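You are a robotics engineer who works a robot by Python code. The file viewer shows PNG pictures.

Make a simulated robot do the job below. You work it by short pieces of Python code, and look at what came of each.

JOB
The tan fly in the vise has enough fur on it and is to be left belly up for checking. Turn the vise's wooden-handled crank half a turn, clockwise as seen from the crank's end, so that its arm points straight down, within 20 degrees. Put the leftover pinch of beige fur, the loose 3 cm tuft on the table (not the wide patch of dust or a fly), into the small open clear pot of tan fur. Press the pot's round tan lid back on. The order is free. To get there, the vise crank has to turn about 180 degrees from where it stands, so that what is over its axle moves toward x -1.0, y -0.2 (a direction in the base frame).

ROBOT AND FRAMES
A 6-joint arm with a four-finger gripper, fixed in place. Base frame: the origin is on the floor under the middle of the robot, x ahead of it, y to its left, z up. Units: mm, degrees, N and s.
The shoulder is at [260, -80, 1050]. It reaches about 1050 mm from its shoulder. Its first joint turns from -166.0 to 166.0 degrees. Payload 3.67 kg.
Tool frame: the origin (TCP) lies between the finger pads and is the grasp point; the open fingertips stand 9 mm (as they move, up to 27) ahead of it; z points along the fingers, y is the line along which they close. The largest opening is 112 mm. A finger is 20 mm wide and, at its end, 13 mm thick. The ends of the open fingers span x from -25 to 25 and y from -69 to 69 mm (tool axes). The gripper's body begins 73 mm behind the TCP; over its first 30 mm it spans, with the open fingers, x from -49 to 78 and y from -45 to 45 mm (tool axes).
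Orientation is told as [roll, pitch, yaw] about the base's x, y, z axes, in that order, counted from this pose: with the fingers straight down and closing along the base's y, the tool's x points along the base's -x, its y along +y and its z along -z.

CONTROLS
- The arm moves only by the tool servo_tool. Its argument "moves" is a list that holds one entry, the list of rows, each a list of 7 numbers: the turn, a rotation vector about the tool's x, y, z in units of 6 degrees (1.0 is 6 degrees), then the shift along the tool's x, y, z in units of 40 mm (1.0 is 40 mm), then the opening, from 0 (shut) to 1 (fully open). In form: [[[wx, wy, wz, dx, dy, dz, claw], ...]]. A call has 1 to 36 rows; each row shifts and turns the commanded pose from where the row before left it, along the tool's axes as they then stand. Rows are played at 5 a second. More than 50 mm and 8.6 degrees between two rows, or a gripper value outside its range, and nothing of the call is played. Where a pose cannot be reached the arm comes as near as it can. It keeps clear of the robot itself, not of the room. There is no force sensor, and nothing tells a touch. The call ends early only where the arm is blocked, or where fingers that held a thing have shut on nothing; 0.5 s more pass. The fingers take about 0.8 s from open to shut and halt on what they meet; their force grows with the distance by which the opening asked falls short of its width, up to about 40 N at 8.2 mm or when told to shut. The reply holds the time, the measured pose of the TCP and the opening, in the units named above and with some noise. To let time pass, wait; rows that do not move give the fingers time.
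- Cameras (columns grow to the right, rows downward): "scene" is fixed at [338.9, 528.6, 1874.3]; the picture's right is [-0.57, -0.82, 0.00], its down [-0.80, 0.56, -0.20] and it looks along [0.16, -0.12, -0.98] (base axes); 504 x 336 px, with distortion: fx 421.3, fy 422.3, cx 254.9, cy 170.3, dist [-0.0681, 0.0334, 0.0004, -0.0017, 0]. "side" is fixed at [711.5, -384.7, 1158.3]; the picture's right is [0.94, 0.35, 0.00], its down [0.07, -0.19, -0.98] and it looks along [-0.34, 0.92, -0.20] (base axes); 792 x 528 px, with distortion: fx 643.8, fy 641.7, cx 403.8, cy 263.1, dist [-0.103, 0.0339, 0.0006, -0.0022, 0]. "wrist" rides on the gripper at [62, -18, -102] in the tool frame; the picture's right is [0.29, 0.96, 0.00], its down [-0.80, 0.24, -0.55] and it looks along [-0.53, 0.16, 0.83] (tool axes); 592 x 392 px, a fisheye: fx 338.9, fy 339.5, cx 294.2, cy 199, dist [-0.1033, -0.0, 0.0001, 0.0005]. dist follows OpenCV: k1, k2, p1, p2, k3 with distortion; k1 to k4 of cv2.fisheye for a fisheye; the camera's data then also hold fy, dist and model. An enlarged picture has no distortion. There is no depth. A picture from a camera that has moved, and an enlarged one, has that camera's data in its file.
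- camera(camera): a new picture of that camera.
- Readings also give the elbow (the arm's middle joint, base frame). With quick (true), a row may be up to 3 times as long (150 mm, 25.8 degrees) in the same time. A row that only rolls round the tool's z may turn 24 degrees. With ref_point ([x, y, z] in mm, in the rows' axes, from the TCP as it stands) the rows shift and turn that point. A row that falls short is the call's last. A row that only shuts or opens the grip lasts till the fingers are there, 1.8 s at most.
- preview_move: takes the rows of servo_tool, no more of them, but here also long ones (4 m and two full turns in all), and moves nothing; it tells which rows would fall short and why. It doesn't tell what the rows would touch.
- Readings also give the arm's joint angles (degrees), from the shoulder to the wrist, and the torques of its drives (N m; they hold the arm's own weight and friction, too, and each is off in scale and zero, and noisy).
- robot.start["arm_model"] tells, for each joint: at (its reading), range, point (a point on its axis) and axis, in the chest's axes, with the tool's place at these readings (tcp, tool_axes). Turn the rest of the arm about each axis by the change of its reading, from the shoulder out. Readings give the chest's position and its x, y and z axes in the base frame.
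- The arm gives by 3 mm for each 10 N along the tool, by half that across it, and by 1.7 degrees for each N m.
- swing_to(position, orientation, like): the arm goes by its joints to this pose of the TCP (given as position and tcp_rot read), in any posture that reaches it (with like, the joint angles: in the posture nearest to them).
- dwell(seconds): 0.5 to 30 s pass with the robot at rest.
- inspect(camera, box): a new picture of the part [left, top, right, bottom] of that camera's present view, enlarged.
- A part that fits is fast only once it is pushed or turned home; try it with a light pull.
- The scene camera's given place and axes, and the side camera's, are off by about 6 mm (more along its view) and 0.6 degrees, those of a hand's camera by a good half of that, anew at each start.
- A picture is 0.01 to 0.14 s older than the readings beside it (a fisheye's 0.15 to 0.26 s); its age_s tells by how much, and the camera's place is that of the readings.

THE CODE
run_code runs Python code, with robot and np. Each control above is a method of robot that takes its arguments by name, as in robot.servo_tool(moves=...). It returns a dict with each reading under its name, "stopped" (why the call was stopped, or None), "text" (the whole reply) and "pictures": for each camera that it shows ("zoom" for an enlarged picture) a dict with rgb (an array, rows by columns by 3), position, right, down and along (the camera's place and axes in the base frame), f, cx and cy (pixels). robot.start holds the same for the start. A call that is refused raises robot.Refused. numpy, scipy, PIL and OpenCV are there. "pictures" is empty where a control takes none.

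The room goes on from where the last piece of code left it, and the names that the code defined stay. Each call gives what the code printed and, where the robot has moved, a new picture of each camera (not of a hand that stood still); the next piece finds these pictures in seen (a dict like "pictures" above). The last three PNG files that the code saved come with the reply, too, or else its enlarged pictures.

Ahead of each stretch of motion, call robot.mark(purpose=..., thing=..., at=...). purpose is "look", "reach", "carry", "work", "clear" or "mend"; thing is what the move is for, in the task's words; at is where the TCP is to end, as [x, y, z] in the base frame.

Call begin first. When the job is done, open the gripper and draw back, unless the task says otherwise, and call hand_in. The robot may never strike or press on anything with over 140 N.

Request:
begin()

```text
The code runs in /workdir/runs/start0.
t: 0.0
position: [60.2, 456.1, 1233.2]
tcp_rot: [0.0, 0.1, 0.0]
grip_width: 112.1
joint angles: [-117.6, 21.2, 0.0, 68.7, 0.0, 90.1, 117.6]
joint torques: [-1.5, -25.22, -0.16, -15.1, -1.22, 0.27, -0.6]
elbow: [173.7, 89.4, 1429.8]
chest position: [261.2, 0.4, 1048.5]
chest axes: [[1.0, 0.0004, -0.0008], [-0.0004, 1.0, -0.0009], [0.0008, 0.0009, 1.0]]
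at 0 s; pictures: scene, wrist, side
```

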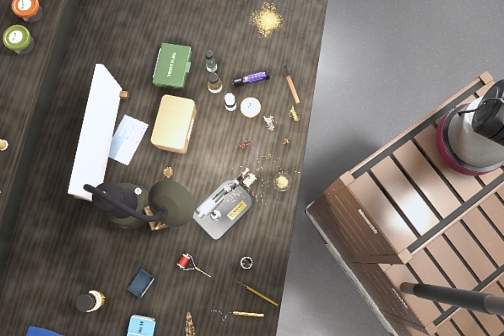

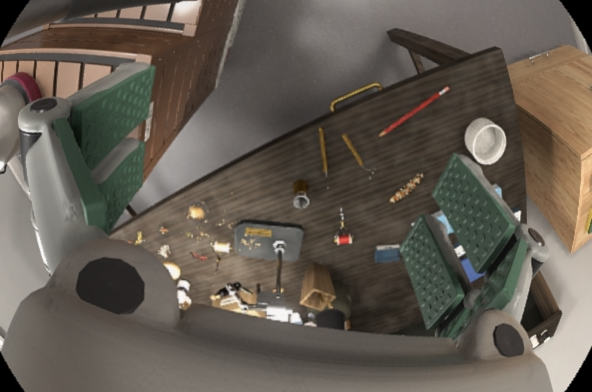

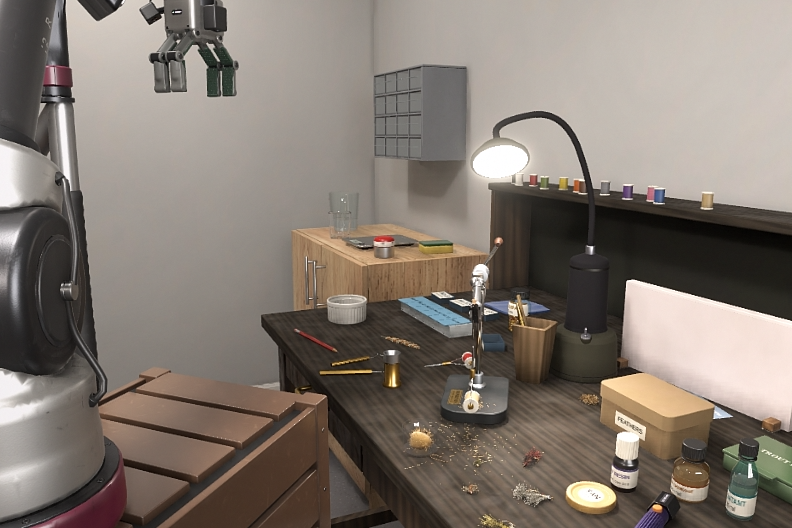

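```python
import cv2
from PIL import Image
for k,v in robot.start.items():
    if k=='pictures':
        for c,p in v.items(): print(c,{a:b for a,b in p.items() if a!='rgb'})
    else: print(k,v)
Z={}
def zoom(name,cam,box):
    r=robot.inspect(camera=cam,box=box)
    p=r['pictures']['zoom']; Z[name]=p
    Image.fromarray(p['rgb']).save(name+'.png')
    print(name,p['rgb'].shape,{a:b for a,b in p.items() if a!='rgb'})
    return p
zoom('s1','side',[380,220,600,440]);
zoom('t1','scene',[170,140,310,250]);
zoom('s2','side',[380,380,660,528]);
```

```text
stopped None
text t: 0.0
position: [60.2, 456.1, 1233.2]
tcp_rot: [0.0, 0.1, 0.0]
grip_width: 112.1
joint angles: [-117.6, 21.2, 0.0, 68.7, 0.0, 90.1, 117.6]
joint torques: [-1.5, -25.22, -0.16, -15.1, -1.22, 0.27, -0.6]
elbow: [173.7, 89.4, 1429.8]
chest position: [261.2, 0.4, 1048.5]
chest axes: [[1.0, 0.0004, -0.0008], [-0.0004, 1.0, -0.0009], [0.0008, 0.0009, 1.0]]
t 0.0
position [60.2, 456.1, 1233.2]
tcp_rot [0.0, 0.1, 0.0]
grip_width 112.1
joint angles [-117.6, 21.2, 0.0, 68.7, 0.0, 90.1, 117.6]
joint torques [-1.5, -25.22, -0.16, -15.1, -1.22, 0.27, -0.6]
elbow [173.7, 89.4, 1429.8]
chest position [261.2, 0.4, 1048.5]
chest axes [[1.0, 0.0004, -0.0008], [-0.0004, 1.0, -0.0009], [0.0008, 0.0009, 1.0]]
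scene {'position': array([ 338.9,  528.6, 1874.3]), 'right': array([-0.5746, -0.8184,  0.    ]), 'down': array([-0.8017,  0.5629, -0.2009]), 'along': array([ 0.1644, -0.1155, -0.9796]), 'f': 421.3, 'cx': 254.9, 'cy': 170.3, 'fy': 422.3, 'dist': array([-0.0681,  0.0334,  0.0004, -0.0017,  0.    ]), 'model': 'radial', 'age_s': 0.068}
wrist {'position': array([  -1.6,  437.8, 1336.9]), 'right': array([-2.880e-01,  9.577e-01, -4.000e-04]), 'down': array([0.7979, 0.2402, 0.5529]), 'along': array([ 0.5296,  0.1589, -0.8332]), 'f': 338.9, 'cx': 294.2, 'cy': 199.0, 'fy': 339.5, 'dist': array([-1.033e-01, -0.000e+00,  1.000e-04,  5.000e-04]), 'model': 'fisheye', 'age_s': 0.177}
side {'position': array([ 711.5, -384.7, 1158.3]), 'right': array([0.9373, 0.3485, 0.    ]), 'down': array([ 0.069 , -0.1855, -0.9802]), 'along': array([-0.3416,  0.9188, -0.1979]), 'f': 643.8, 'cx': 403.8, 'cy': 263.1, 'fy': 641.7, 'dist': array([-0.103 ,  0.0339,  0.0006, -0.0022,  0.    ]), 'model': 'radial', 'age_s': 0.083}
arm_model {'at': [-117.6, 21.22, 0.0, 68.66, 0.0, 90.11, 117.6], 'range': [[-164.0, 164.0], [-84.0, 118.0], [0.0, 0.0], [2.0, 147.0], [-164.0, 164.0], [-115.0, 115.0], [-172.0, 172.0]], 'point': [[-0.7, -80.8, -149.1], [-0.8, -81.0, 0.9], [-22.2, -40.3, 119.5], [-89.5, 87.7, 381.7], [-145.3, 194.2, 422.1], [-202.6, 452.8, 422.8], [-202.6, 452.9, 352.8]], 'axis': [[0.0008, 0.0009, -1.0], [-0.8862, -0.4634, -0.0011], [0.0, 0.0, 0.0], [-0.8862, -0.4634, -0.0011], [-0.4634, 0.8862, 0.0026], [-0.8862, -0.4634, -0.0011], [0.0007, 0.0011, -1.0]], 'slides': [False, False, False, False, False, False, False], 'tcp': [-202.5, 453.0, 186.3], 'tool_axes': [[-1.0, -0.0001, -0.0007], [-0.0001, 1.0, 0.0011], [0.0007, 0.0011, -1.0]]}
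s1 (524, 792, 3) {'position': array([ 711.5, -384.7, 1158.3]), 'right': array([0.9373, 0.3485, 0.    ]), 'down': array([ 0.069 , -0.1855, -0.9802]), 'along': array([-0.3416,  0.9188, -0.1979]), 'f': 1501.8, 'cx': 190.3, 'cy': 102.1, 'age_s': 0.083}
t1 (332, 504, 3) {'position': array([ 338.9,  528.6, 1874.3]), 'right': array([-0.5746, -0.8184,  0.    ]), 'down': array([-0.8017,  0.5629, -0.2009]), 'along': array([ 0.1644, -0.1155, -0.9796]), 'f': 1269.1, 'cx': 296.9, 'cy': 91.0, 'age_s': 0.068}
s2 (524, 792, 3) {'position': array([ 711.5, -384.7, 1158.3]), 'right': array([0.9373, 0.3485, 0.    ]), 'down': array([ 0.069 , -0.1855, -0.9802]), 'along': array([-0.3416,  0.9188, -0.1979]), 'f': 1761.2, 'cx': 65.4, 'cy': -245.6, 'age_s': 0.083}
at 0 s; pictures: s1.png, t1.png, s2.png
```

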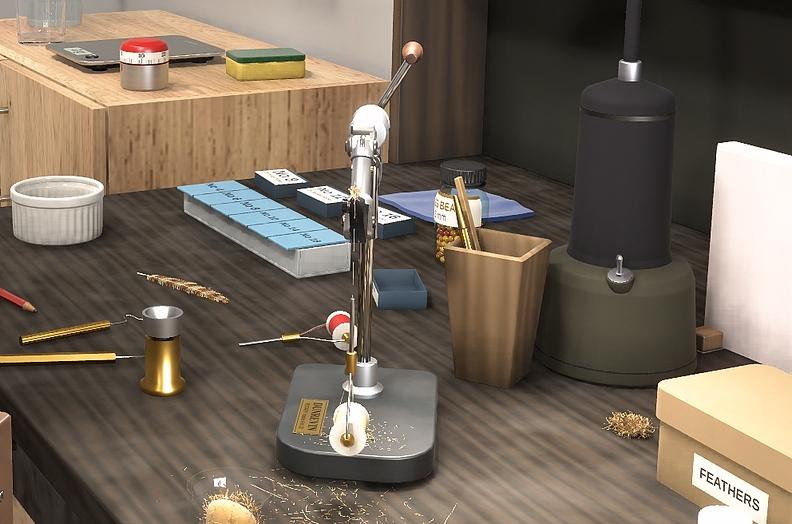

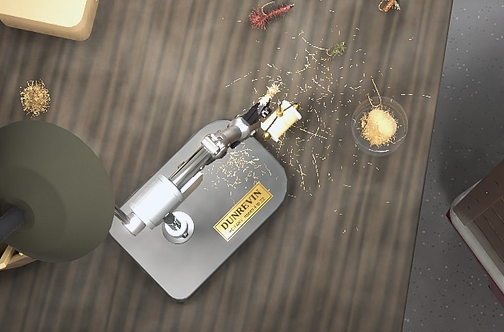

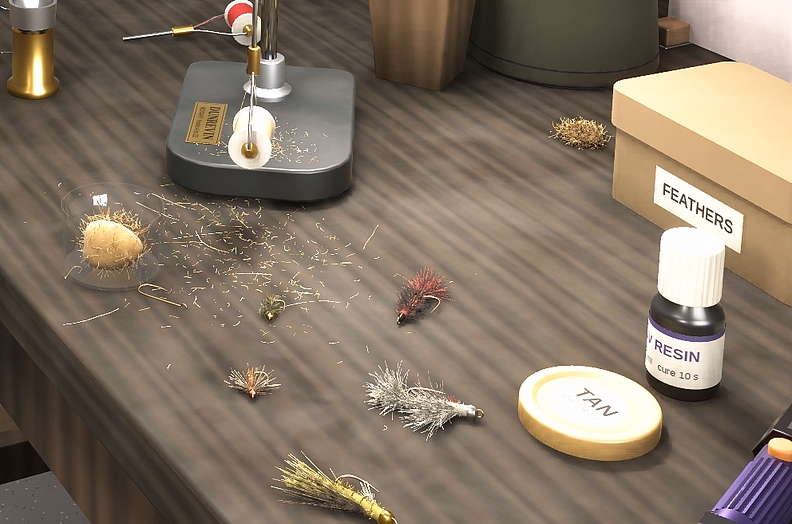

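```python
zoom('s3','side',[425,225,555,311]);
zoom('t2','scene',[140,160,224,216]);
zoom('t3','scene',[180,165,264,221]);
```

```text
s3 (524, 792, 3) {'position': array([ 711.5, -384.7, 1158.3]), 'right': array([0.9373, 0.3485, 0.    ]), 'down': array([ 0.069 , -0.1855, -0.9802]), 'along': array([-0.3416,  0.9188, -0.1979]), 'f': 3882.7, 'cx': -127.6, 'cy': 232.1, 'age_s': 0.083}
t2 (332, 504, 3) {'position': array([ 338.9,  528.6, 1874.3]), 'right': array([-0.5746, -0.8184,  0.    ]), 'down': array([-0.8017,  0.5629, -0.2009]), 'along': array([ 0.1644, -0.1155, -0.9796]), 'f': 2490.3, 'cx': 684.1, 'cy': 61.1, 'age_s': 0.068}
t3 (332, 504, 3) {'position': array([ 338.9,  528.6, 1874.3]), 'right': array([-0.5746, -0.8184,  0.    ]), 'down': array([-0.8017,  0.5629, -0.2009]), 'along': array([ 0.1644, -0.1155, -0.9796]), 'f': 2494.1, 'cx': 446.9, 'cy': 31.5, 'age_s': 0.068}
at 0 s; pictures: s3.png, t2.png, t3.png
```

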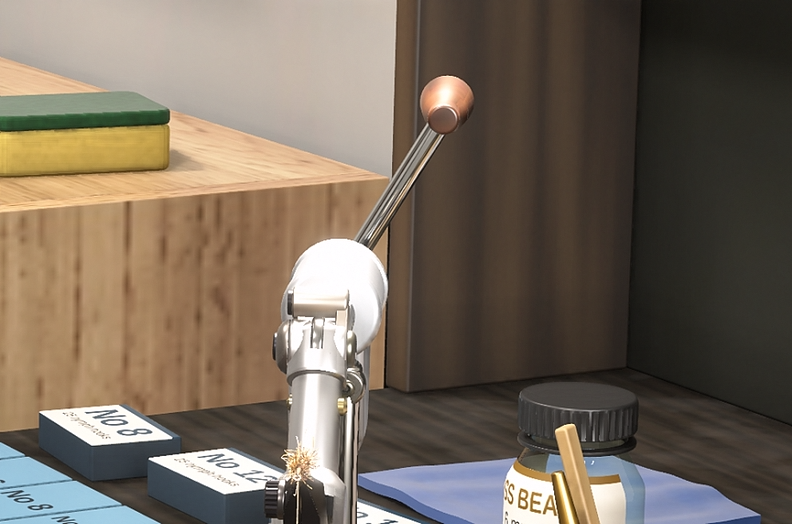

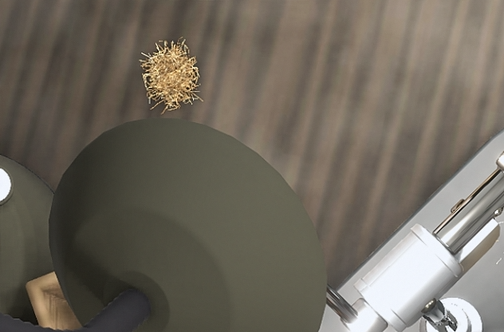

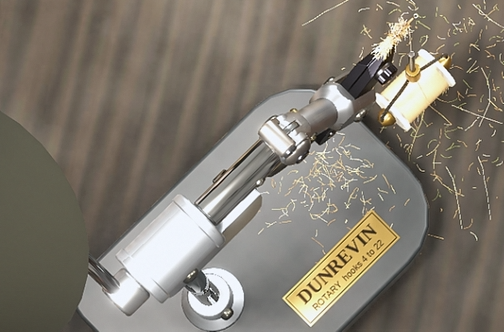

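```python
zoom('w1','wrist',[170,180,380,340]);
zoom('t4','scene',[215,75,305,135]);
zoom('t5','scene',[200,0,320,80]);
```

```text
w1 (592, 592, 3) {'position': array([  -1.6,  437.8, 1336.9]), 'right': array([-2.880e-01,  9.577e-01, -4.000e-04]), 'down': array([0.7979, 0.2402, 0.5529]), 'along': array([ 0.5296,  0.1589, -0.8332]), 'f': 832.9, 'cx': 355.5, 'cy': 118.9, 'age_s': 0.177}
t4 (332, 504, 3) {'position': array([ 338.9,  528.6, 1874.3]), 'right': array([-0.5746, -0.8184,  0.    ]), 'down': array([-0.8017,  0.5629, -0.2009]), 'along': array([ 0.1644, -0.1155, -0.9796]), 'f': 2318.6, 'cx': 223.4, 'cy': 525.7, 'age_s': 0.068}
t5 (332, 504, 3) {'position': array([ 338.9,  528.6, 1874.3]), 'right': array([-0.5746, -0.8184,  0.    ]), 'down': array([-0.8017,  0.5629, -0.2009]), 'along': array([ 0.1644, -0.1155, -0.9796]), 'f': 1710.1, 'cx': 230.2, 'cy': 698.5, 'age_s': 0.068}
at 0 s; pictures: w1.png, t4.png, t5.png
```

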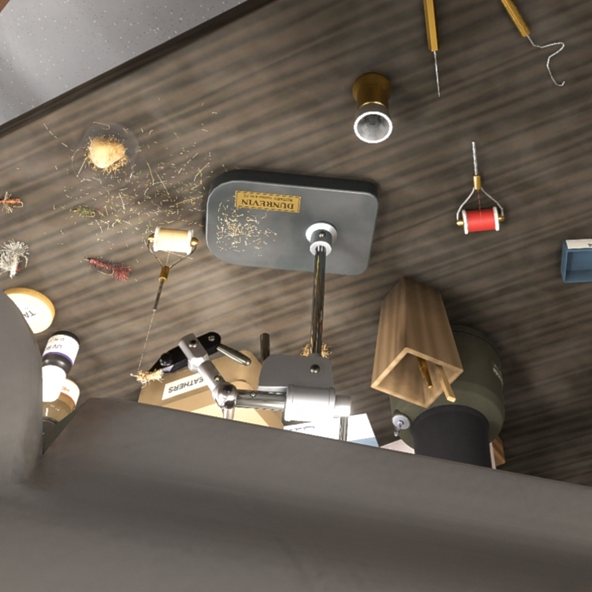

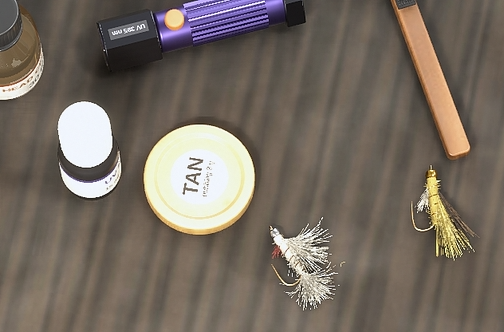

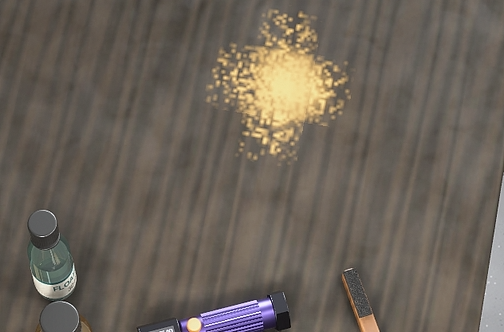

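```python
from scipy.spatial.transform import Rotation as Rot
from scipy.optimize import least_squares
np.set_printoptions(precision=2,suppress=True,linewidth=150)
for c in ['scene','side','wrist']: Z[c]=robot.start['pictures'][c]
def Rc(p): return np.array([p['right'],p['down'],p['along']]).T
def norm_xy(p,u,v):
    if 'dist' in p and p.get('dist') is not None:
        K=np.array([[p['f'],0,p['cx']],[0,p['fy'],p['cy']],[0,0,1.]])
        pt=np.array([[[u,v]]],float)
        if p['model']=='fisheye': return cv2.fisheye.undistortPoints(pt,K,np.array(p['dist'],float)).ravel()
        return cv2.undistortPoints(pt,K,np.array(p['dist'],float)).ravel()
    return np.array([(u-p['cx'])/p['f'],(v-p['cy'])/p['f']])
def ray(p,u,v):
    if isinstance(p,str): p=Z[p]
    x,y=norm_xy(p,u,v)
    d=Rc(p)@np.array([x,y,1]); return np.array(p['position'],float),d/np.linalg.norm(d)
def proj(p,X):
    if isinstance(p,str): p=Z[p]
    X=np.atleast_2d(np.array(X,float))
    c=(X-p['position'])@Rc(p)
    if 'dist' in p and p.get('dist') is not None:
        K=np.array([[p['f'],0,p['cx']],[0,p['fy'],p['cy']],[0,0,1.]])
        if p['model']=='fisheye': return cv2.fisheye.projectPoints(c[None],np.zeros(3),np.zeros(3),K,np.array(p['dist'],float))[0].reshape(-1,2)
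        return cv2.projectPoints(c,np.zeros(3),np.zeros(3),K,np.array(p['dist'],float))[0].reshape(-1,2)
    return c[:,:2]/c[:,2:]*p['f']+[p['cx'],p['cy']]
def tri(*obs):
    A=np.zeros((3,3));b=np.zeros(3);rs=[]
    for p,u,v in obs:
        o,d=ray(p,u,v);M=np.eye(3)-np.outer(d,d);A+=M;b+=M@o;rs.append((o,M))
    X=np.linalg.solve(A,b)
    return X,np.array([np.linalg.norm(M@(X-o)) for o,M in rs])
def onz(p,u,v,z):
    o,d=ray(p,u,v);return o+d*(z-o[2])/d[2]
print('tuft',*tri(('t2',170,75),('s2',580,133)))
print('lid',*tri(('t4',199,178),('s2',591,400)))
print('potfur',*tri(('t1',379,126),('s2',112,242),('w1',106,152)))
print('fly',*tri(('t3',393,38),('s3',299,462),('w1',150,377)))
print('label',*tri(('t3',343,267),('s2',206,122),('w1',268,202)))
print('postfoot',*tri(('t3',211,297),('s2',267,88),('w1',321,236)))
print('redfly',*tri(('t1',265,15),('s2',420,292),('w1',110,268)))
print('greenfly',*tri(('t1',337,49),('s2',271,307),('w1',84,211)))
print('bobbin',*tri(('t3',416,89),('s2',252,137),('w1',174,241)))
print('barrel',*tri(('t3',170,249),('s3',335,288),('w1',310,404)))
print('hub',*tri(('t3',126,291),('w1',343,406)))
print('lamp',*tri(('scene',171,203),('side',500,158)))
print('stacker',*tri(('scene',246.5,263),('s1',163,313),('w1',373,126)))
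zoom('s4','side',[440,90,650,230]);
zoom('t6','scene',[70,150,220,250]);
zoom('s5','side',[370,400,490,480]);
```

```text
tuft [658.4  593.51 750.63] [0.35 0.35]
lid [683.27 303.53 755.95] [1.95 1.95]
potfur [458.57 355.14 761.44] [1.15 1.68 1.53]
fly [507.55 436.16 937.34] [1.62 1.18 1.73]
label [465.31 497.65 767.5 ] [1.6  0.99 0.9 ]
postfoot [487.11 552.39 770.02] [1.07 0.84 1.38]
redfly [602.81 376.7  751.53] [2.67 1.22 3.04]
greenfly [539.96 342.78 749.7 ] [1.58 1.61 1.38]
bobbin [508.75 427.29 794.28] [1.9  1.2  1.05]
barrel [486.89 550.99 951.51] [1.51 0.99 0.92]
hub [481.46 573.33 953.21] [0.21 0.21]
lamp [ 503.16  597.8  1122.52] [0.45 0.45]
stacker [340.   554.77 802.62] [1.81 1.56 0.42]
s4 (524, 792, 3) {'position': array([ 711.5, -384.7, 1158.3]), 'right': array([0.94, 0.35, 0.  ]), 'down': array([ 0.07, -0.19, -0.98]), 'along': array([-0.34,  0.92, -0.2 ]), 'f': 2328.7, 'cx': -126.5, 'cy': 644.0, 'age_s': 0.083}
t6 (332, 504, 3) {'position': array([ 338.9,  528.6, 1874.3]), 'right': array([-0.57, -0.82,  0.  ]), 'down': array([-0.8 ,  0.56, -0.2 ]), 'along': array([ 0.16, -0.12, -0.98]), 'f': 1384.2, 'cx': 616.5, 'cy': 67.3, 'age_s': 0.068}
s5 (524, 792, 3) {'position': array([ 711.5, -384.7, 1158.3]), 'right': array([0.94, 0.35, 0.  ]), 'down': array([ 0.07, -0.19, -0.98]), 'along': array([-0.34,  0.92, -0.2 ]), 'f': 4080.1, 'cx': 226.1, 'cy': -874.3, 'age_s': 0.083}
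at 0 s; pictures: s4.png, t6.png, s5.png
```

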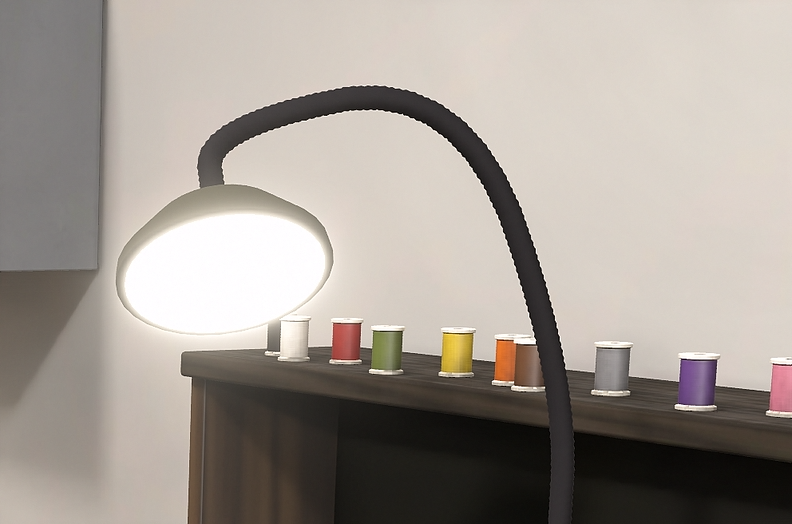

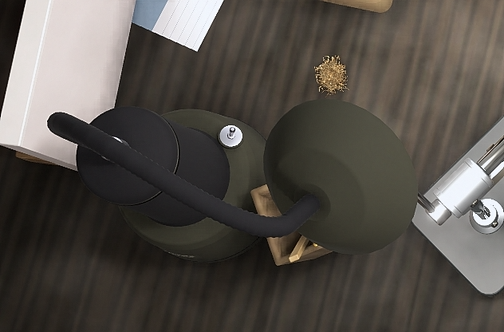

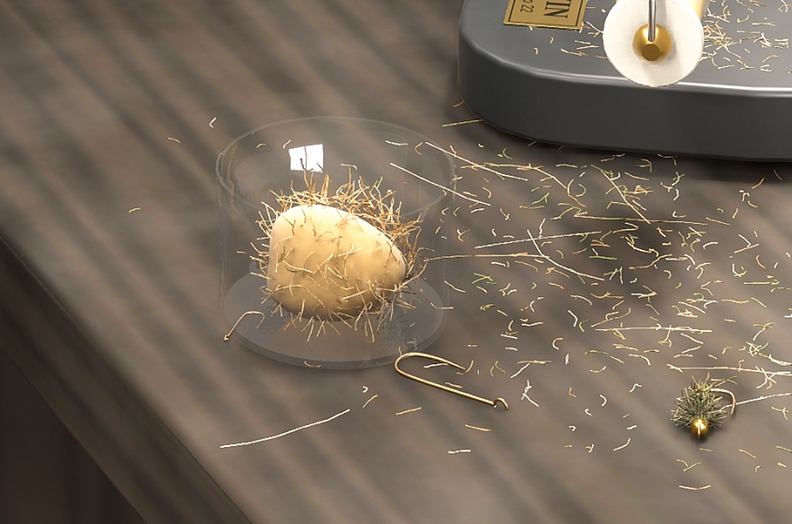

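```python
zoom('w2','wrist',[205,250,305,330]);
zoom('s6','side',[500,290,740,450]);
zoom('s7','side',[90,0,290,130]);
print(proj('s3',[[481.46,573.33,953.21],[486.89,550.99,951.51]]))
```

```text
w2 (592, 592, 3) {'position': array([  -1.6,  437.8, 1336.9]), 'right': array([-0.29,  0.96, -0.  ]), 'down': array([0.8 , 0.24, 0.55]), 'along': array([ 0.53,  0.16, -0.83]), 'f': 1815.2, 'cx': 530.2, 'cy': -230.9, 'age_s': 0.177}
s6 (524, 792, 3) {'position': array([ 711.5, -384.7, 1158.3]), 'right': array([0.94, 0.35, 0.  ]), 'down': array([ 0.07, -0.19, -0.98]), 'along': array([-0.34,  0.92, -0.2 ]), 'f': 2013.9, 'cx': -301.9, 'cy': -84.8, 'age_s': 0.083}
s7 (524, 792, 3) {'position': array([ 711.5, -384.7, 1158.3]), 'right': array([0.94, 0.35, 0.  ]), 'down': array([ 0.07, -0.19, -0.98]), 'along': array([-0.34,  0.92, -0.2 ]), 'f': 2413.0, 'cx': 1219.9, 'cy': 1027.8, 'age_s': 0.083}
[[331.83 261.01]
 [331.48 286.23]]
at 0 s; pictures: w2.png, s6.png, s7.png
```

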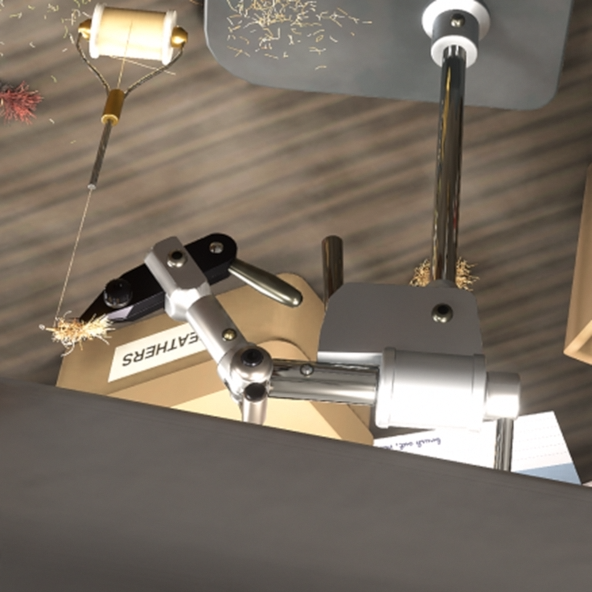

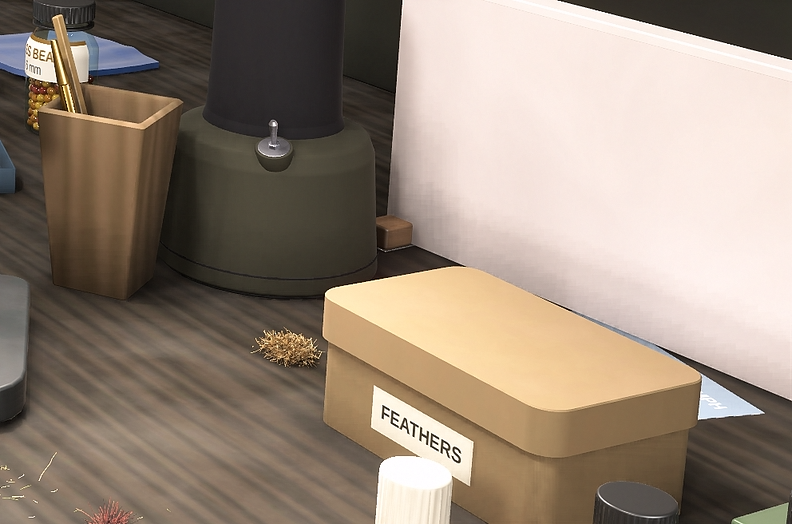

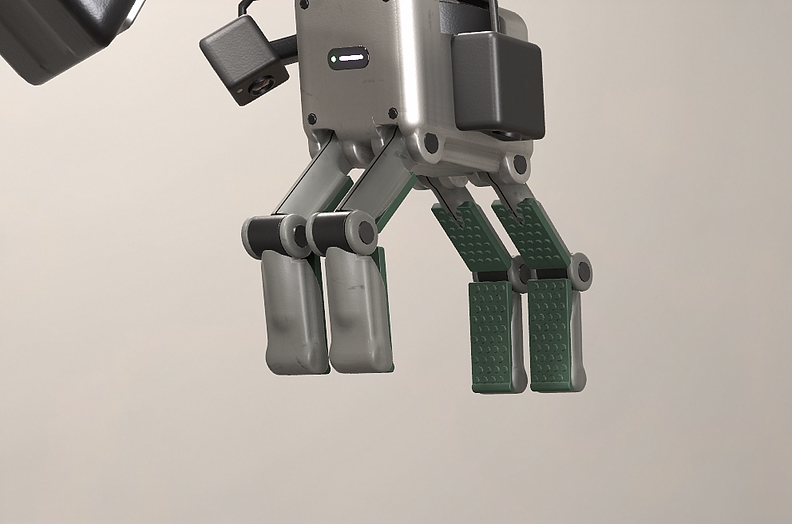

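```python
def onplane(p,u,v,P,n):
    o,d=ray(p,u,v);n=np.array(n,float);return o+d*((np.array(P)-o)@n)/(d@n)
T0=np.array([60.2,456.1,1233.2])
for nm,(u,v) in dict(pivN=(432,146),knN=(366,234),pivF=(520,165),knF=(585,271),tipF=(570,392),padtopF=(568,280),tipN=(392,372)).items():
    print(nm,onplane('s7',u,v,T0+[25,0,0],[1,0,0])-T0)
print('hub end',*tri(('t3',117,300),('w2',518,396)))
print('hub',*tri(('t3',126,291),('w2',503,394)))
print('barrel front',*tri(('t3',198,221),('w2',382,387)))
print('pivot',*tri(('t3',281,142),('w2',255,372),('s3',316,346)))
print('fly',*tri(('t3',393,38),('s3',299,462),('w2',80,330)))
ax=np.array([-0.18,0.98,0]);ax/=np.linalg.norm(ax)
print('armtop',onplane('s3',444,120,[481.46,570.33,953.21],ax))
print('armlow',onplane('s3',367,240,[481.46,574.33,953.21],ax))
print('armhi',onplane('s3',432,135,[481.46,574.33,953.21],ax))
zoom('t7','scene',[125,85,245,185]);
zoom('s8','side',[455,230,515,290]);
zoom('t8','scene',[250,160,316,204]);
```

```text
pivN [ 25.   -28.41  74.31]
knN [ 25.   -70.06  37.18]
pivF [25.   26.84 74.85]
knF [25.   68.35 37.58]
tipF [ 25.    53.1  -13.14]
padtopF [25.   55.79 32.7 ]
tipN [ 25.   -60.48 -11.99]
hub end [480.54 578.04 953.31] [0.38 0.38]
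hub [481.52 573.35 952.86] [0.21 0.21]
barrel front [488.   535.59 953.77] [1.31 1.31]
pivot [496.49 494.13 949.78] [1.45 1.19 0.79]
fly [507.53 435.76 937.21] [1.7  1.03 1.61]
armtop [509.13 575.41 991.37]
armlow [489.95 575.89 958.87]
armhi [505.45 578.74 986.73]
t7 (332, 504, 3) {'position': array([ 338.9,  528.6, 1874.3]), 'right': array([-0.57, -0.82,  0.  ]), 'down': array([-0.8 ,  0.56, -0.2 ]), 'along': array([ 0.16, -0.12, -0.98]), 'f': 1390.0, 'cx': 484.0, 'cy': 283.0, 'age_s': 0.068}
s8 (524, 792, 3) {'position': array([ 711.5, -384.7, 1158.3]), 'right': array([0.94, 0.35, 0.  ]), 'down': array([ 0.07, -0.19, -0.98]), 'along': array([-0.34,  0.92, -0.2 ]), 'f': 5579.0, 'cx': -310.2, 'cy': 288.9, 'age_s': 0.083}
t8 (332, 504, 3) {'position': array([ 338.9,  528.6, 1874.3]), 'right': array([-0.57, -0.82,  0.  ]), 'down': array([-0.8 ,  0.56, -0.2 ]), 'along': array([ 0.16, -0.12, -0.98]), 'f': 3182.5, 'cx': 39.0, 'cy': 77.4, 'age_s': 0.068}
at 0 s; pictures: t7.png, s8.png, t8.png
```

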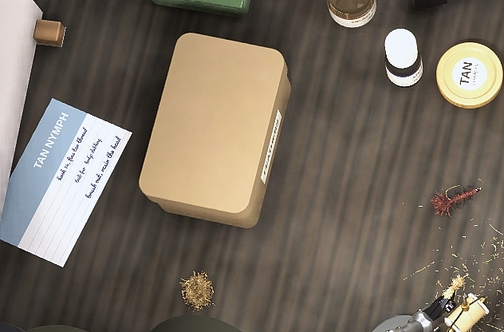

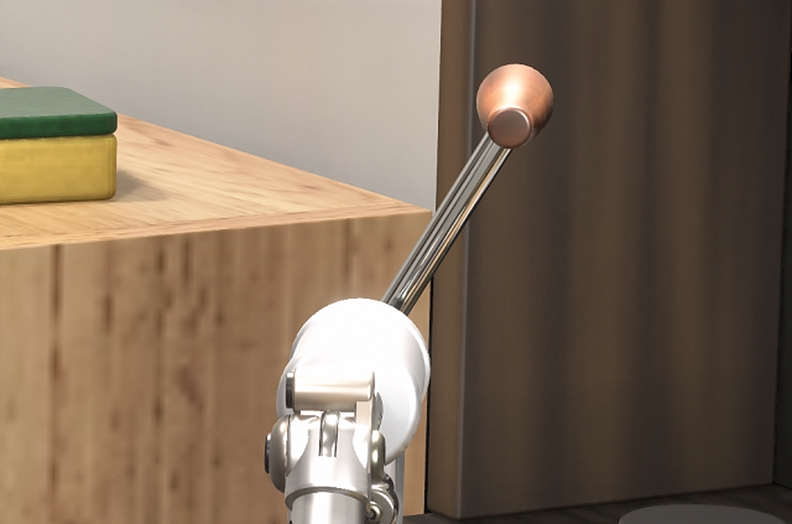

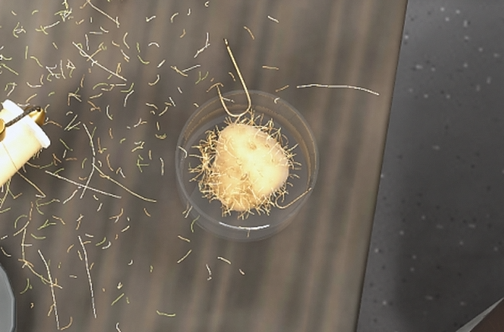

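```python
AM=robot.start['arm_model']
rs=[robot.camera(camera='wrist') for i in range(6)]
print(rs[0].keys()); print(rs[0]['text'])
for r in rs: print(r.get('position'),r.get('tcp_rot'),r.get('chest position'),r['pictures']['wrist']['position'])
# obstacles
print('box corners',[onz('t7',u,v,808) for u,v in [(138,192),(247,215),(286,52),(180,30)]])
print('box corner tri',*tri(('t7',243,211),('s6',328,291)))
print('switch',*tri(('t6',232,130),('s6',273,122)))
print('col top',*tri(('t6',118,146),('s1',630,66)))
print('cup corner',*tri(('t6',251,189),('s6',141,128)))
print('cup corners',[onz('w1',u,v,843) for u,v in [(371,386),(408,347),(463,368),(428,408)]])
print('cup tool top',*tri(('w1',451,399),('s6',57,15)))
print('resin top',*tri(('t4',84,124),('s2',692,236)))
print('neck end',*tri(('t6',312,203),('s4',212,186)))
def fitcircle(obs,x0):
    # obs: (pic,u,v) on the rim; x0: centre, normal tilt(2), radius
    def res(x):
        n=np.array([x[3],x[4],1.]);n/=np.linalg.norm(n)
        a=np.cross(n,[0,1,0]);a/=np.linalg.norm(a);b=np.cross(n,a)
        t=np.linspace(0,2*np.pi,1441)[:,None]
        P=x[:3]+x[5]*(np.cos(t)*a+np.sin(t)*b)
        out=[]
        for p,u,v in obs:
            o,d=ray(p,u,v);out.append(np.linalg.norm(np.cross(P-o,d),axis=1).min())
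        return out
    s=least_squares(res,x0,diff_step=1e-3);return s.x,s.fun
lampobs=[('s4',u,v) for u,v in [(117,280),(135,320),(190,335),(260,323),(315,288),(333,250),(315,217)]]+[('t6',u,v) for u,v in [(325,99),(375,115),(410,160),(417,205),(395,245),(355,255),(283,115),(264,155)]]
print('lamp',*fitcircle(lampobs,[503,598,1122,-0.2,0.6,46]))
# rod angle
def rod_angle(p,P0,P1,hub,ax):
    a=onplane(p,*P0,hub,ax);b=onplane(p,*P1,hub,ax);d=b-a
    e=np.cross([0,0,1],ax)
    return np.degrees(np.arctan2(d@e,d[2]))
hub=np.array([481.5,574,952.5])
print(rod_angle('s8',(383,298),(488,134),hub,ax),rod_angle('s8',(407,314),(512,150),hub,ax))
im=Image.fromarray(Z['s8']['rgb']).crop((330,40,600,340)).resize((1080,1200),Image.BICUBIC);im.save('c.png')
```

```text
dict_keys(['stopped', 'text', 'taken', 'pictures'])
taken
None None None [  -1.6  437.8 1336.9]
None None None [  -1.6  437.8 1336.9]
None None None [  -1.6  437.8 1336.9]
None None None [  -1.6  437.8 1336.9]
None None None [  -1.6  437.8 1336.9]
None None None [  -1.6  437.8 1336.9]
box corners [array([736.  , 585.27, 808.  ]), array([670.51, 524.75, 808.  ]), array([766.54, 424.4 , 808.  ]), array([831.88, 484.54, 808.  ])]
box corner tri [677.   525.86 808.47] [2. 2.]
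switch [639.98 672.09 842.29] [0.76 0.76]
col top [636.72 721.46 970.02] [0.55 0.55]
cup corner [583.18 682.39 832.62] [12.21 12.21]
cup corners [array([585.84, 628.88, 843.  ]), array([527.18, 644.29, 843.  ]), array([539.01, 699.83, 843.  ]), array([600.24, 688.58, 843.  ])]
cup tool top [525.   678.34 889.73] [1.23 1.23]
resin top [718.55 345.04 815.23] [0.9 0.9]
neck end [ 492.98  615.23 1153.01] [0.91 0.91]
lamp [ 502.48  599.55 1117.63   -0.37    0.67   46.8 ] [2.18 0.39 0.43 0.21 0.49 0.05 1.4  0.42 0.83 0.58 0.36 1.42 1.09 0.73 0.83]
-30.38190823227225 -30.306172101675095
at 0 s; pictures: c.png
```

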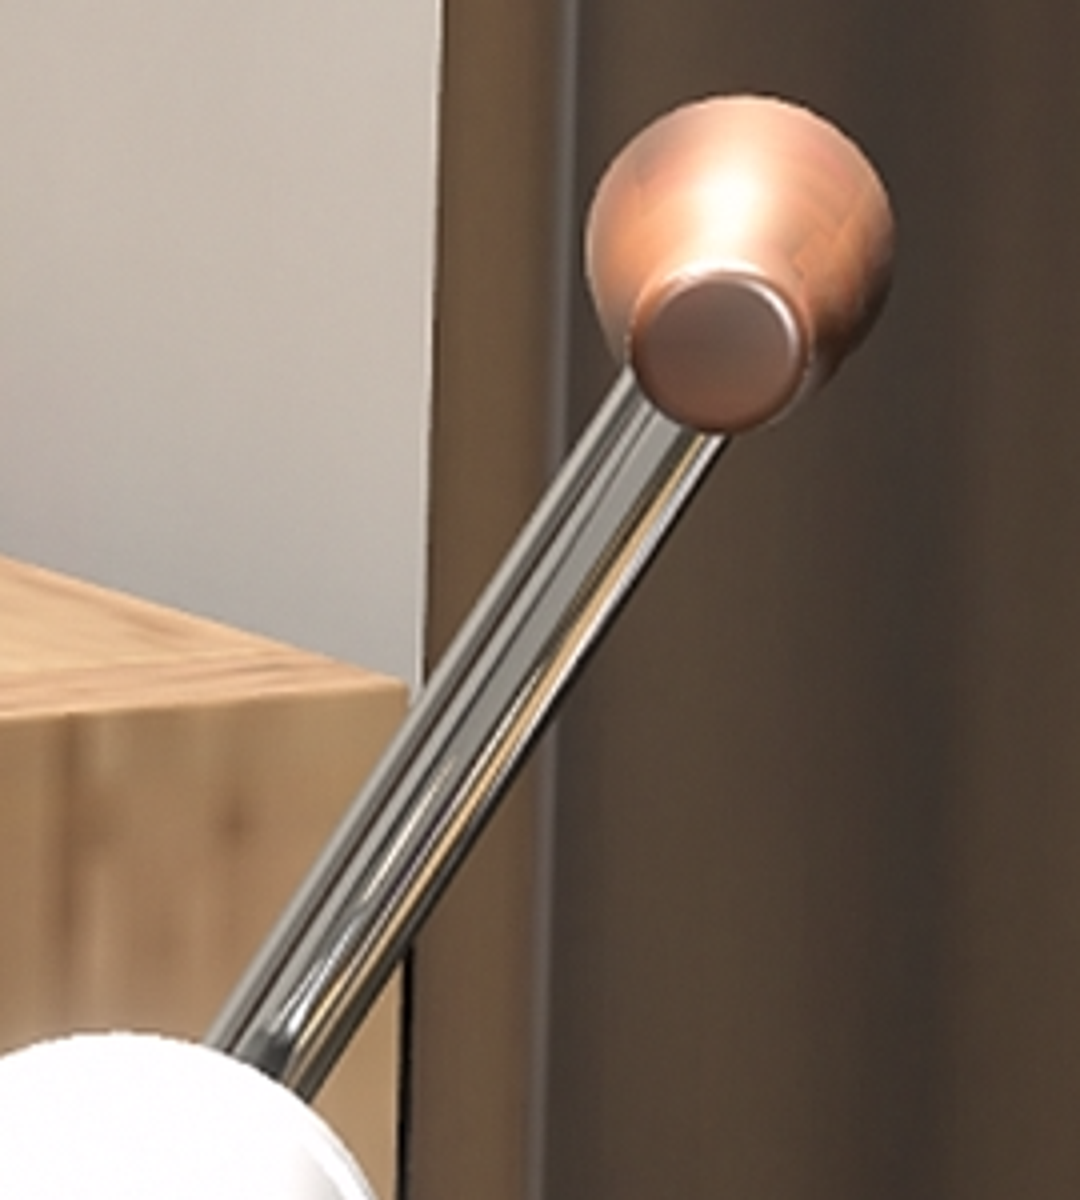

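```python
CH=np.array([260.7,0.7,1049.0])
def FK(q):
    R=np.eye(3);t=np.zeros(3);pts=[]
    for i in range(7):
        a=np.array(AM['axis'][i]);p=np.array(AM['point'][i])
        pts.append(R@p+t+CH)
        if np.linalg.norm(a)<.5: continue
        Ri=Rot.from_rotvec(a/np.linalg.norm(a)*np.radians(q[i]-AM['at'][i])).as_matrix()
        t=R@(p-Ri@p)+t;R=R@Ri
    return R@np.array(AM['tcp'])+t+CH,R@np.array(AM['tool_axes']).T,np.array(pts)
def IK(p,R,q0):
    idx=[0,1,3,4,5,6]
    def f(x):
        q=np.zeros(7);q[idx]=x;pp,RR,_=FK(q)
        return np.r_[pp-p,300*Rot.from_matrix(RR@R.T).as_rotvec()]
    s=least_squares(f,np.array(q0,float)[idx]);q=np.zeros(7);q[idx]=s.x
    return q,np.linalg.norm(s.fun)
R0=np.diag([-1.,1,-1])
def rpy2R(r): return Rot.from_euler('xyz',r,degrees=True).as_matrix()@R0
def R2rpy(R): return Rot.from_matrix(R@R0.T).as_euler('xyz',degrees=True)
def Rxz(x,z):
    z=np.array(z,float);z/=np.linalg.norm(z);x=np.array(x,float);x=x-z*(x@z);x/=np.linalg.norm(x)
    return np.array([x,np.cross(z,x),z]).T
def Rdown(a): return Rxz([np.cos(np.radians(a)),np.sin(np.radians(a)),0],[0,0,-1])
S=dict(p=np.array([60.,455.5,1234.5]),R=R0.copy(),w=112.,q=robot.start['joint angles'],last=robot.start)
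def rows_of(poses):
    p,R=S['p'],S['R'];rows=[]
    for P,Q,w in poses:
        rows.append([float(v) for v in np.r_[np.degrees(Rot.from_matrix(R.T@Q).as_rotvec())/6,R.T@(P-p)/40,np.clip(w/112,0,1)]]);p,R=P,Q
    return rows
from scipy.interpolate import CubicSpline,PchipInterpolator
from scipy.spatial.transform import Slerp
def path(keys,step=30,dang=7.0,n=None,ease=True):
    keys=[(S['p'],S['R'],S['w'])]+[(np.array(a,float),b,c) for a,b,c in keys]
    cost=[max(np.linalg.norm(b[0]-a[0])/step,np.degrees(Rot.from_matrix(a[1].T@b[1]).magnitude())/dang,1e-3) for a,b in zip(keys,keys[1:])]
    s=np.r_[0,np.cumsum(cost)]
    P=PchipInterpolator(s,np.array([k[0] for k in keys]));Q=Slerp(s,Rot.from_matrix([k[1] for k in keys]))
    n=n or int(np.ceil(s[-1]))+(2 if ease else 0)
    v=np.ones(n)
    if ease and n>=4: v[0]=v[-1]=.35;v[1]=v[-2]=.75
    u=np.minimum(np.cumsum(v)/v.sum()*s[-1],s[-1])
    return [(P(t),Q(t).as_matrix(),float(np.interp(t,s,[k[2] for k in keys]))) for t in u]
def check(poses,every=3):
    q=S['q']
    for i,(P,Q,w) in enumerate(poses):
        q,e=IK(P,Q,q)
        if i%every==0 or i==len(poses)-1: print(i,P.round(0),q.round(0),round(e,1),'elbow',FK(q)[2][3].round(0),'wrist',FK(q)[2][5].round(0))
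    print(robot.preview_move(moves=[rows_of(poses)[:36]])['text'])
LOG=[]
def go(poses):
    for i in range(0,len(poses),36):
        ch=poses[i:i+36]
        r=robot.servo_tool(moves=[rows_of(ch)])
        S.update(p=np.array(ch[-1][0]),R=ch[-1][1],w=ch[-1][2],q=r['joint angles'],last=r)
        LOG.append((S['p'],S['R'],S['w'],r))
        print('t',r['t'],'cmd',S['p'],'meas-cmd',np.array(r['position'])-S['p'],'rot err',np.degrees(Rot.from_matrix(rpy2R(r['tcp_rot'])@S['R'].T).as_rotvec()),'w',r['grip_width'],'stopped',r['stopped'],'tq',r['joint torques'])
        if r['stopped']: print(r['text']);break
    return r
def tipz(w): return 27-55+np.sqrt(55**2-(w/2-15)**2)
ax=np.array([-0.182,0.983,0]);ax/=np.linalg.norm(ax);ex=np.cross([0,0,1],ax);ez=np.array([0,0,1.])
def rad(th): return np.cos(np.radians(th))*ez+np.sin(np.radians(th))*ex
def Rcr(phi): return Rxz(-ax,-rad(phi))
H0=hub+50*rad(-30)
G0=H0+37*ax+6*rad(70)
pre=G0+55*rad(70)
print(H0,G0,pre,tipz(112),tipz(14))
P1=path([(G0+150*rad(68),Rcr(66),45),(pre,Rcr(70),40)],step=35,dang=7.5)
check(P1)
```

```text
[506.08 578.55 995.8 ] [493.8  613.91 997.85] [ 442.98  604.5  1016.66] 8.660605559646719 26.415071441651165
0 [  63.  459. 1231.] [-117.   23.    0.   67.   -1.   92.  115.] 0.0 elbow [ 168.   97. 1426.] wrist [  58.  463. 1468.]
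3 [  94.  486. 1204.] [-116.   31.    0.   60.   -8.  101.   99.] 0.0 elbow [ 148.  147. 1392.] wrist [  45.  516. 1433.]
6 [ 139.  513. 1172.] [-115.   37.    0.   59.  -19.  104.   80.] 0.0 elbow [ 139.  183. 1362.] wrist [  39.  556. 1382.]
9 [ 195.  538. 1139.] [-113.   40.    0.   66.  -31.  100.   63.] 0.0 elbow [ 142.  200. 1348.] wrist [  48.  575. 1320.]
12 [ 259.  560. 1104.] [-110.   40.    0.   77.  -46.   90.   51.] 0.0 elbow [ 156.  207. 1347.] wrist [  74.  575. 1250.]
15 [ 328.  581. 1069.] [-105.   40.    0.   91.  -63.   78.   45.] 0.0 elbow [ 181.  213. 1349.] wrist [ 120.  559. 1179.]
18 [ 408.  599. 1031.] [-97.  43.   0.  97. -78.  72.  47.] 0.0 elbow [ 219.  234. 1334.] wrist [ 192.  559. 1118.]
20 [ 443.  604. 1017.] [-94.  45.   0.  97. -82.  70.  49.] 0.0 elbow [ 237.  245. 1324.] wrist [ 224.  564. 1098.]
would fall short: row 4, 5, 6, 7, 8, 9, 10, 11, 12, 13, 14, 15, 16, 17, 18, 19, 20, 21 (row 4: the arm would meet the robot's body; short by 19.0 mm and 7.0 degrees; another posture of the arm reaches the last pose)
at 0 s; pictures: scene, wrist, side
```

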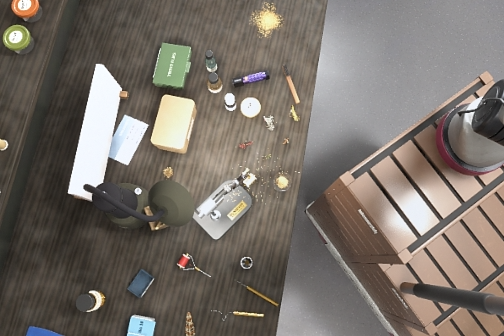

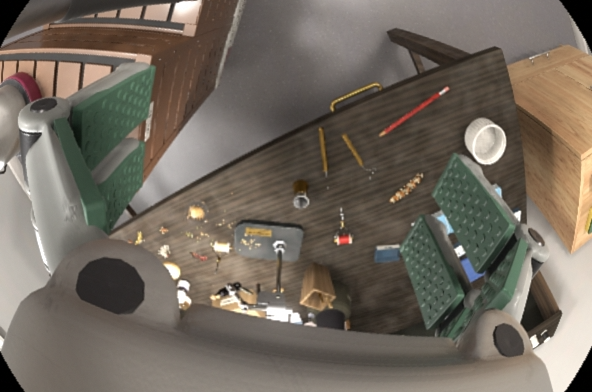

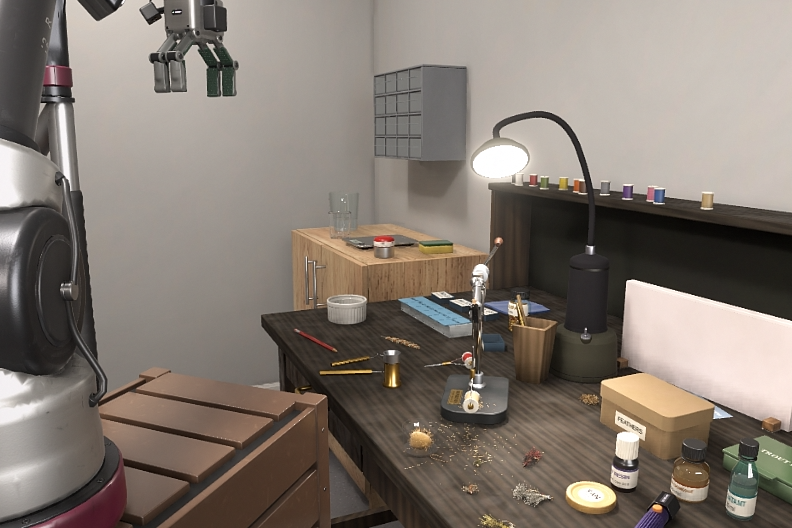

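```python
print('mast',*tri(('scene',470,296),('side',62,150)))
def jpath(p,R,w,n,q0=None):
    q0=np.array(S['q'] if q0 is None else q0,float)
    q=q0
    for P,Q,_ in path([(p,R,w)]): q,e=IK(P,Q,q)
    return [(*FK(q0+(q-q0)*t)[:2],S['w']+(w-S['w'])*t) for t in np.arange(1,n)/n]+[(p,R,w)]
P1=path(jpath(G0+130*rad(68),Rcr(67),45,5)+[(pre,Rcr(70),40)],step=35,dang=7.5)
check(P1,2)
```

```text
mast [  44.51  237.86 1129.13] [29.51 29.51]
0 [  69.  460. 1228.] [-117.   22.    0.   69.   -2.   90.  115.] 0.0 elbow [ 171.   94. 1428.] wrist [  62.  461. 1465.]
2 [ 116.  483. 1199.] [-115.   24.    0.   72.  -10.   88.  107.] 0.0 elbow [ 170.  110. 1420.] wrist [  71.  482. 1431.]
4 [ 168.  505. 1171.] [-113.   27.    0.   76.  -19.   86.   98.] 0.0 elbow [ 171.  128. 1411.] wrist [  83.  504. 1392.]
6 [ 217.  524. 1148.] [-111.   29.    0.   80.  -29.   83.   89.] 0.0 elbow [ 174.  144. 1401.] wrist [  95.  521. 1351.]
8 [ 259.  540. 1129.] [-109.   32.    0.   83.  -38.   82.   80.] 0.0 elbow [ 177.  162. 1390.] wrist [ 108.  536. 1312.]
10 [ 294.  553. 1112.] [-107.   34.    0.   86.  -46.   80.   72.] 0.0 elbow [ 182.  177. 1380.] wrist [ 120.  546. 1272.]
12 [ 324.  566. 1095.] [-105.   36.    0.   89.  -55.   78.   63.] 0.0 elbow [ 187.  191. 1370.] wrist [ 133.  552. 1233.]
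14 [ 347.  577. 1076.] [-103.   38.    0.   92.  -62.   76.   56.] 0.0 elbow [ 193.  204. 1359.] wrist [ 143.  555. 1194.]
16 [ 364.  587. 1056.] [-102.   40.    0.   95.  -70.   74.   48.] 0.0 elbow [ 198.  217. 1349.] wrist [ 152.  554. 1156.]
18 [ 404.  598. 1032.] [-98.  43.   0.  97. -78.  72.  47.] 0.0 elbow [ 217.  233. 1335.] wrist [ 187.  558. 1119.]
20 [ 443.  604. 1017.] [-94.  45.   0.  97. -82.  70.  49.] 0.0 elbow [ 237.  245. 1324.] wrist [ 224.  564. 1098.]
would fall short: row 6, 7, 8, 9, 10, 11, 12, 13, 14, 15, 16, 17, 18, 19, 20, 21 (row 6: the arm would meet the robot's body; short by 27.0 mm and 7.0 degrees; another posture of the arm reaches the last pose)
at 0 s; pictures: scene, wrist, side
```

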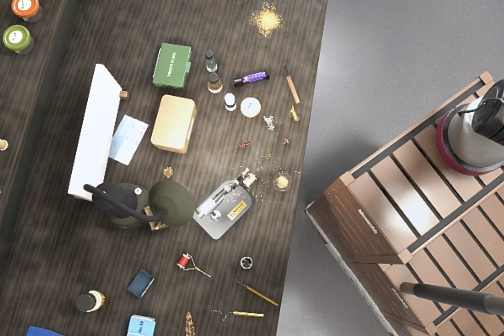

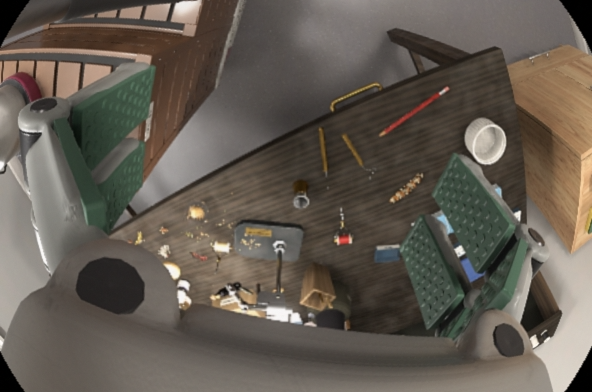

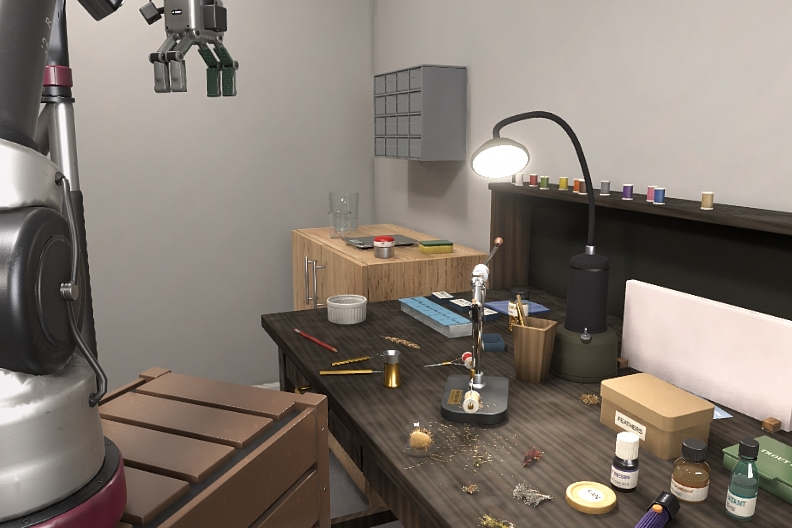

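```python
print([onz('scene',405,287,z) for z in (800,850,900)])
q0=np.array(S['q'],float)
qe=q0
for P,Q,_ in path([(G0+120*rad(68),Rcr(68),45)]): qe,e=IK(P,Q,qe)
print(qe)
for pw in (2,3,4):
    ks=[]
    for t in (.15,.3,.5,.75):
        q=q0+(qe-q0)*t;q[0]=q0[0]+(qe[0]-q0[0])*(1-(1-t)**pw)
        ks.append((*FK(q)[:2],112+(45-112)*t))
    P1=path(ks+[(G0+120*rad(68),Rcr(68),45),(pre,Rcr(70),40)],step=35,dang=7.5)
    print(pw,len(P1),robot.preview_move(moves=[rows_of(P1)])['text'])
```

```text
[array([ 61.  , 265.42, 800.  ]), array([ 73.93, 277.67, 850.  ]), array([ 86.87, 289.92, 900.  ])]
[-99.71  41.47   0.    96.93 -75.47  73.21  46.05]
2 22 every row is in reach
3 23 every row is in reach
4 24 every row is in reach
at 0 s; pictures: scene, wrist, side
```

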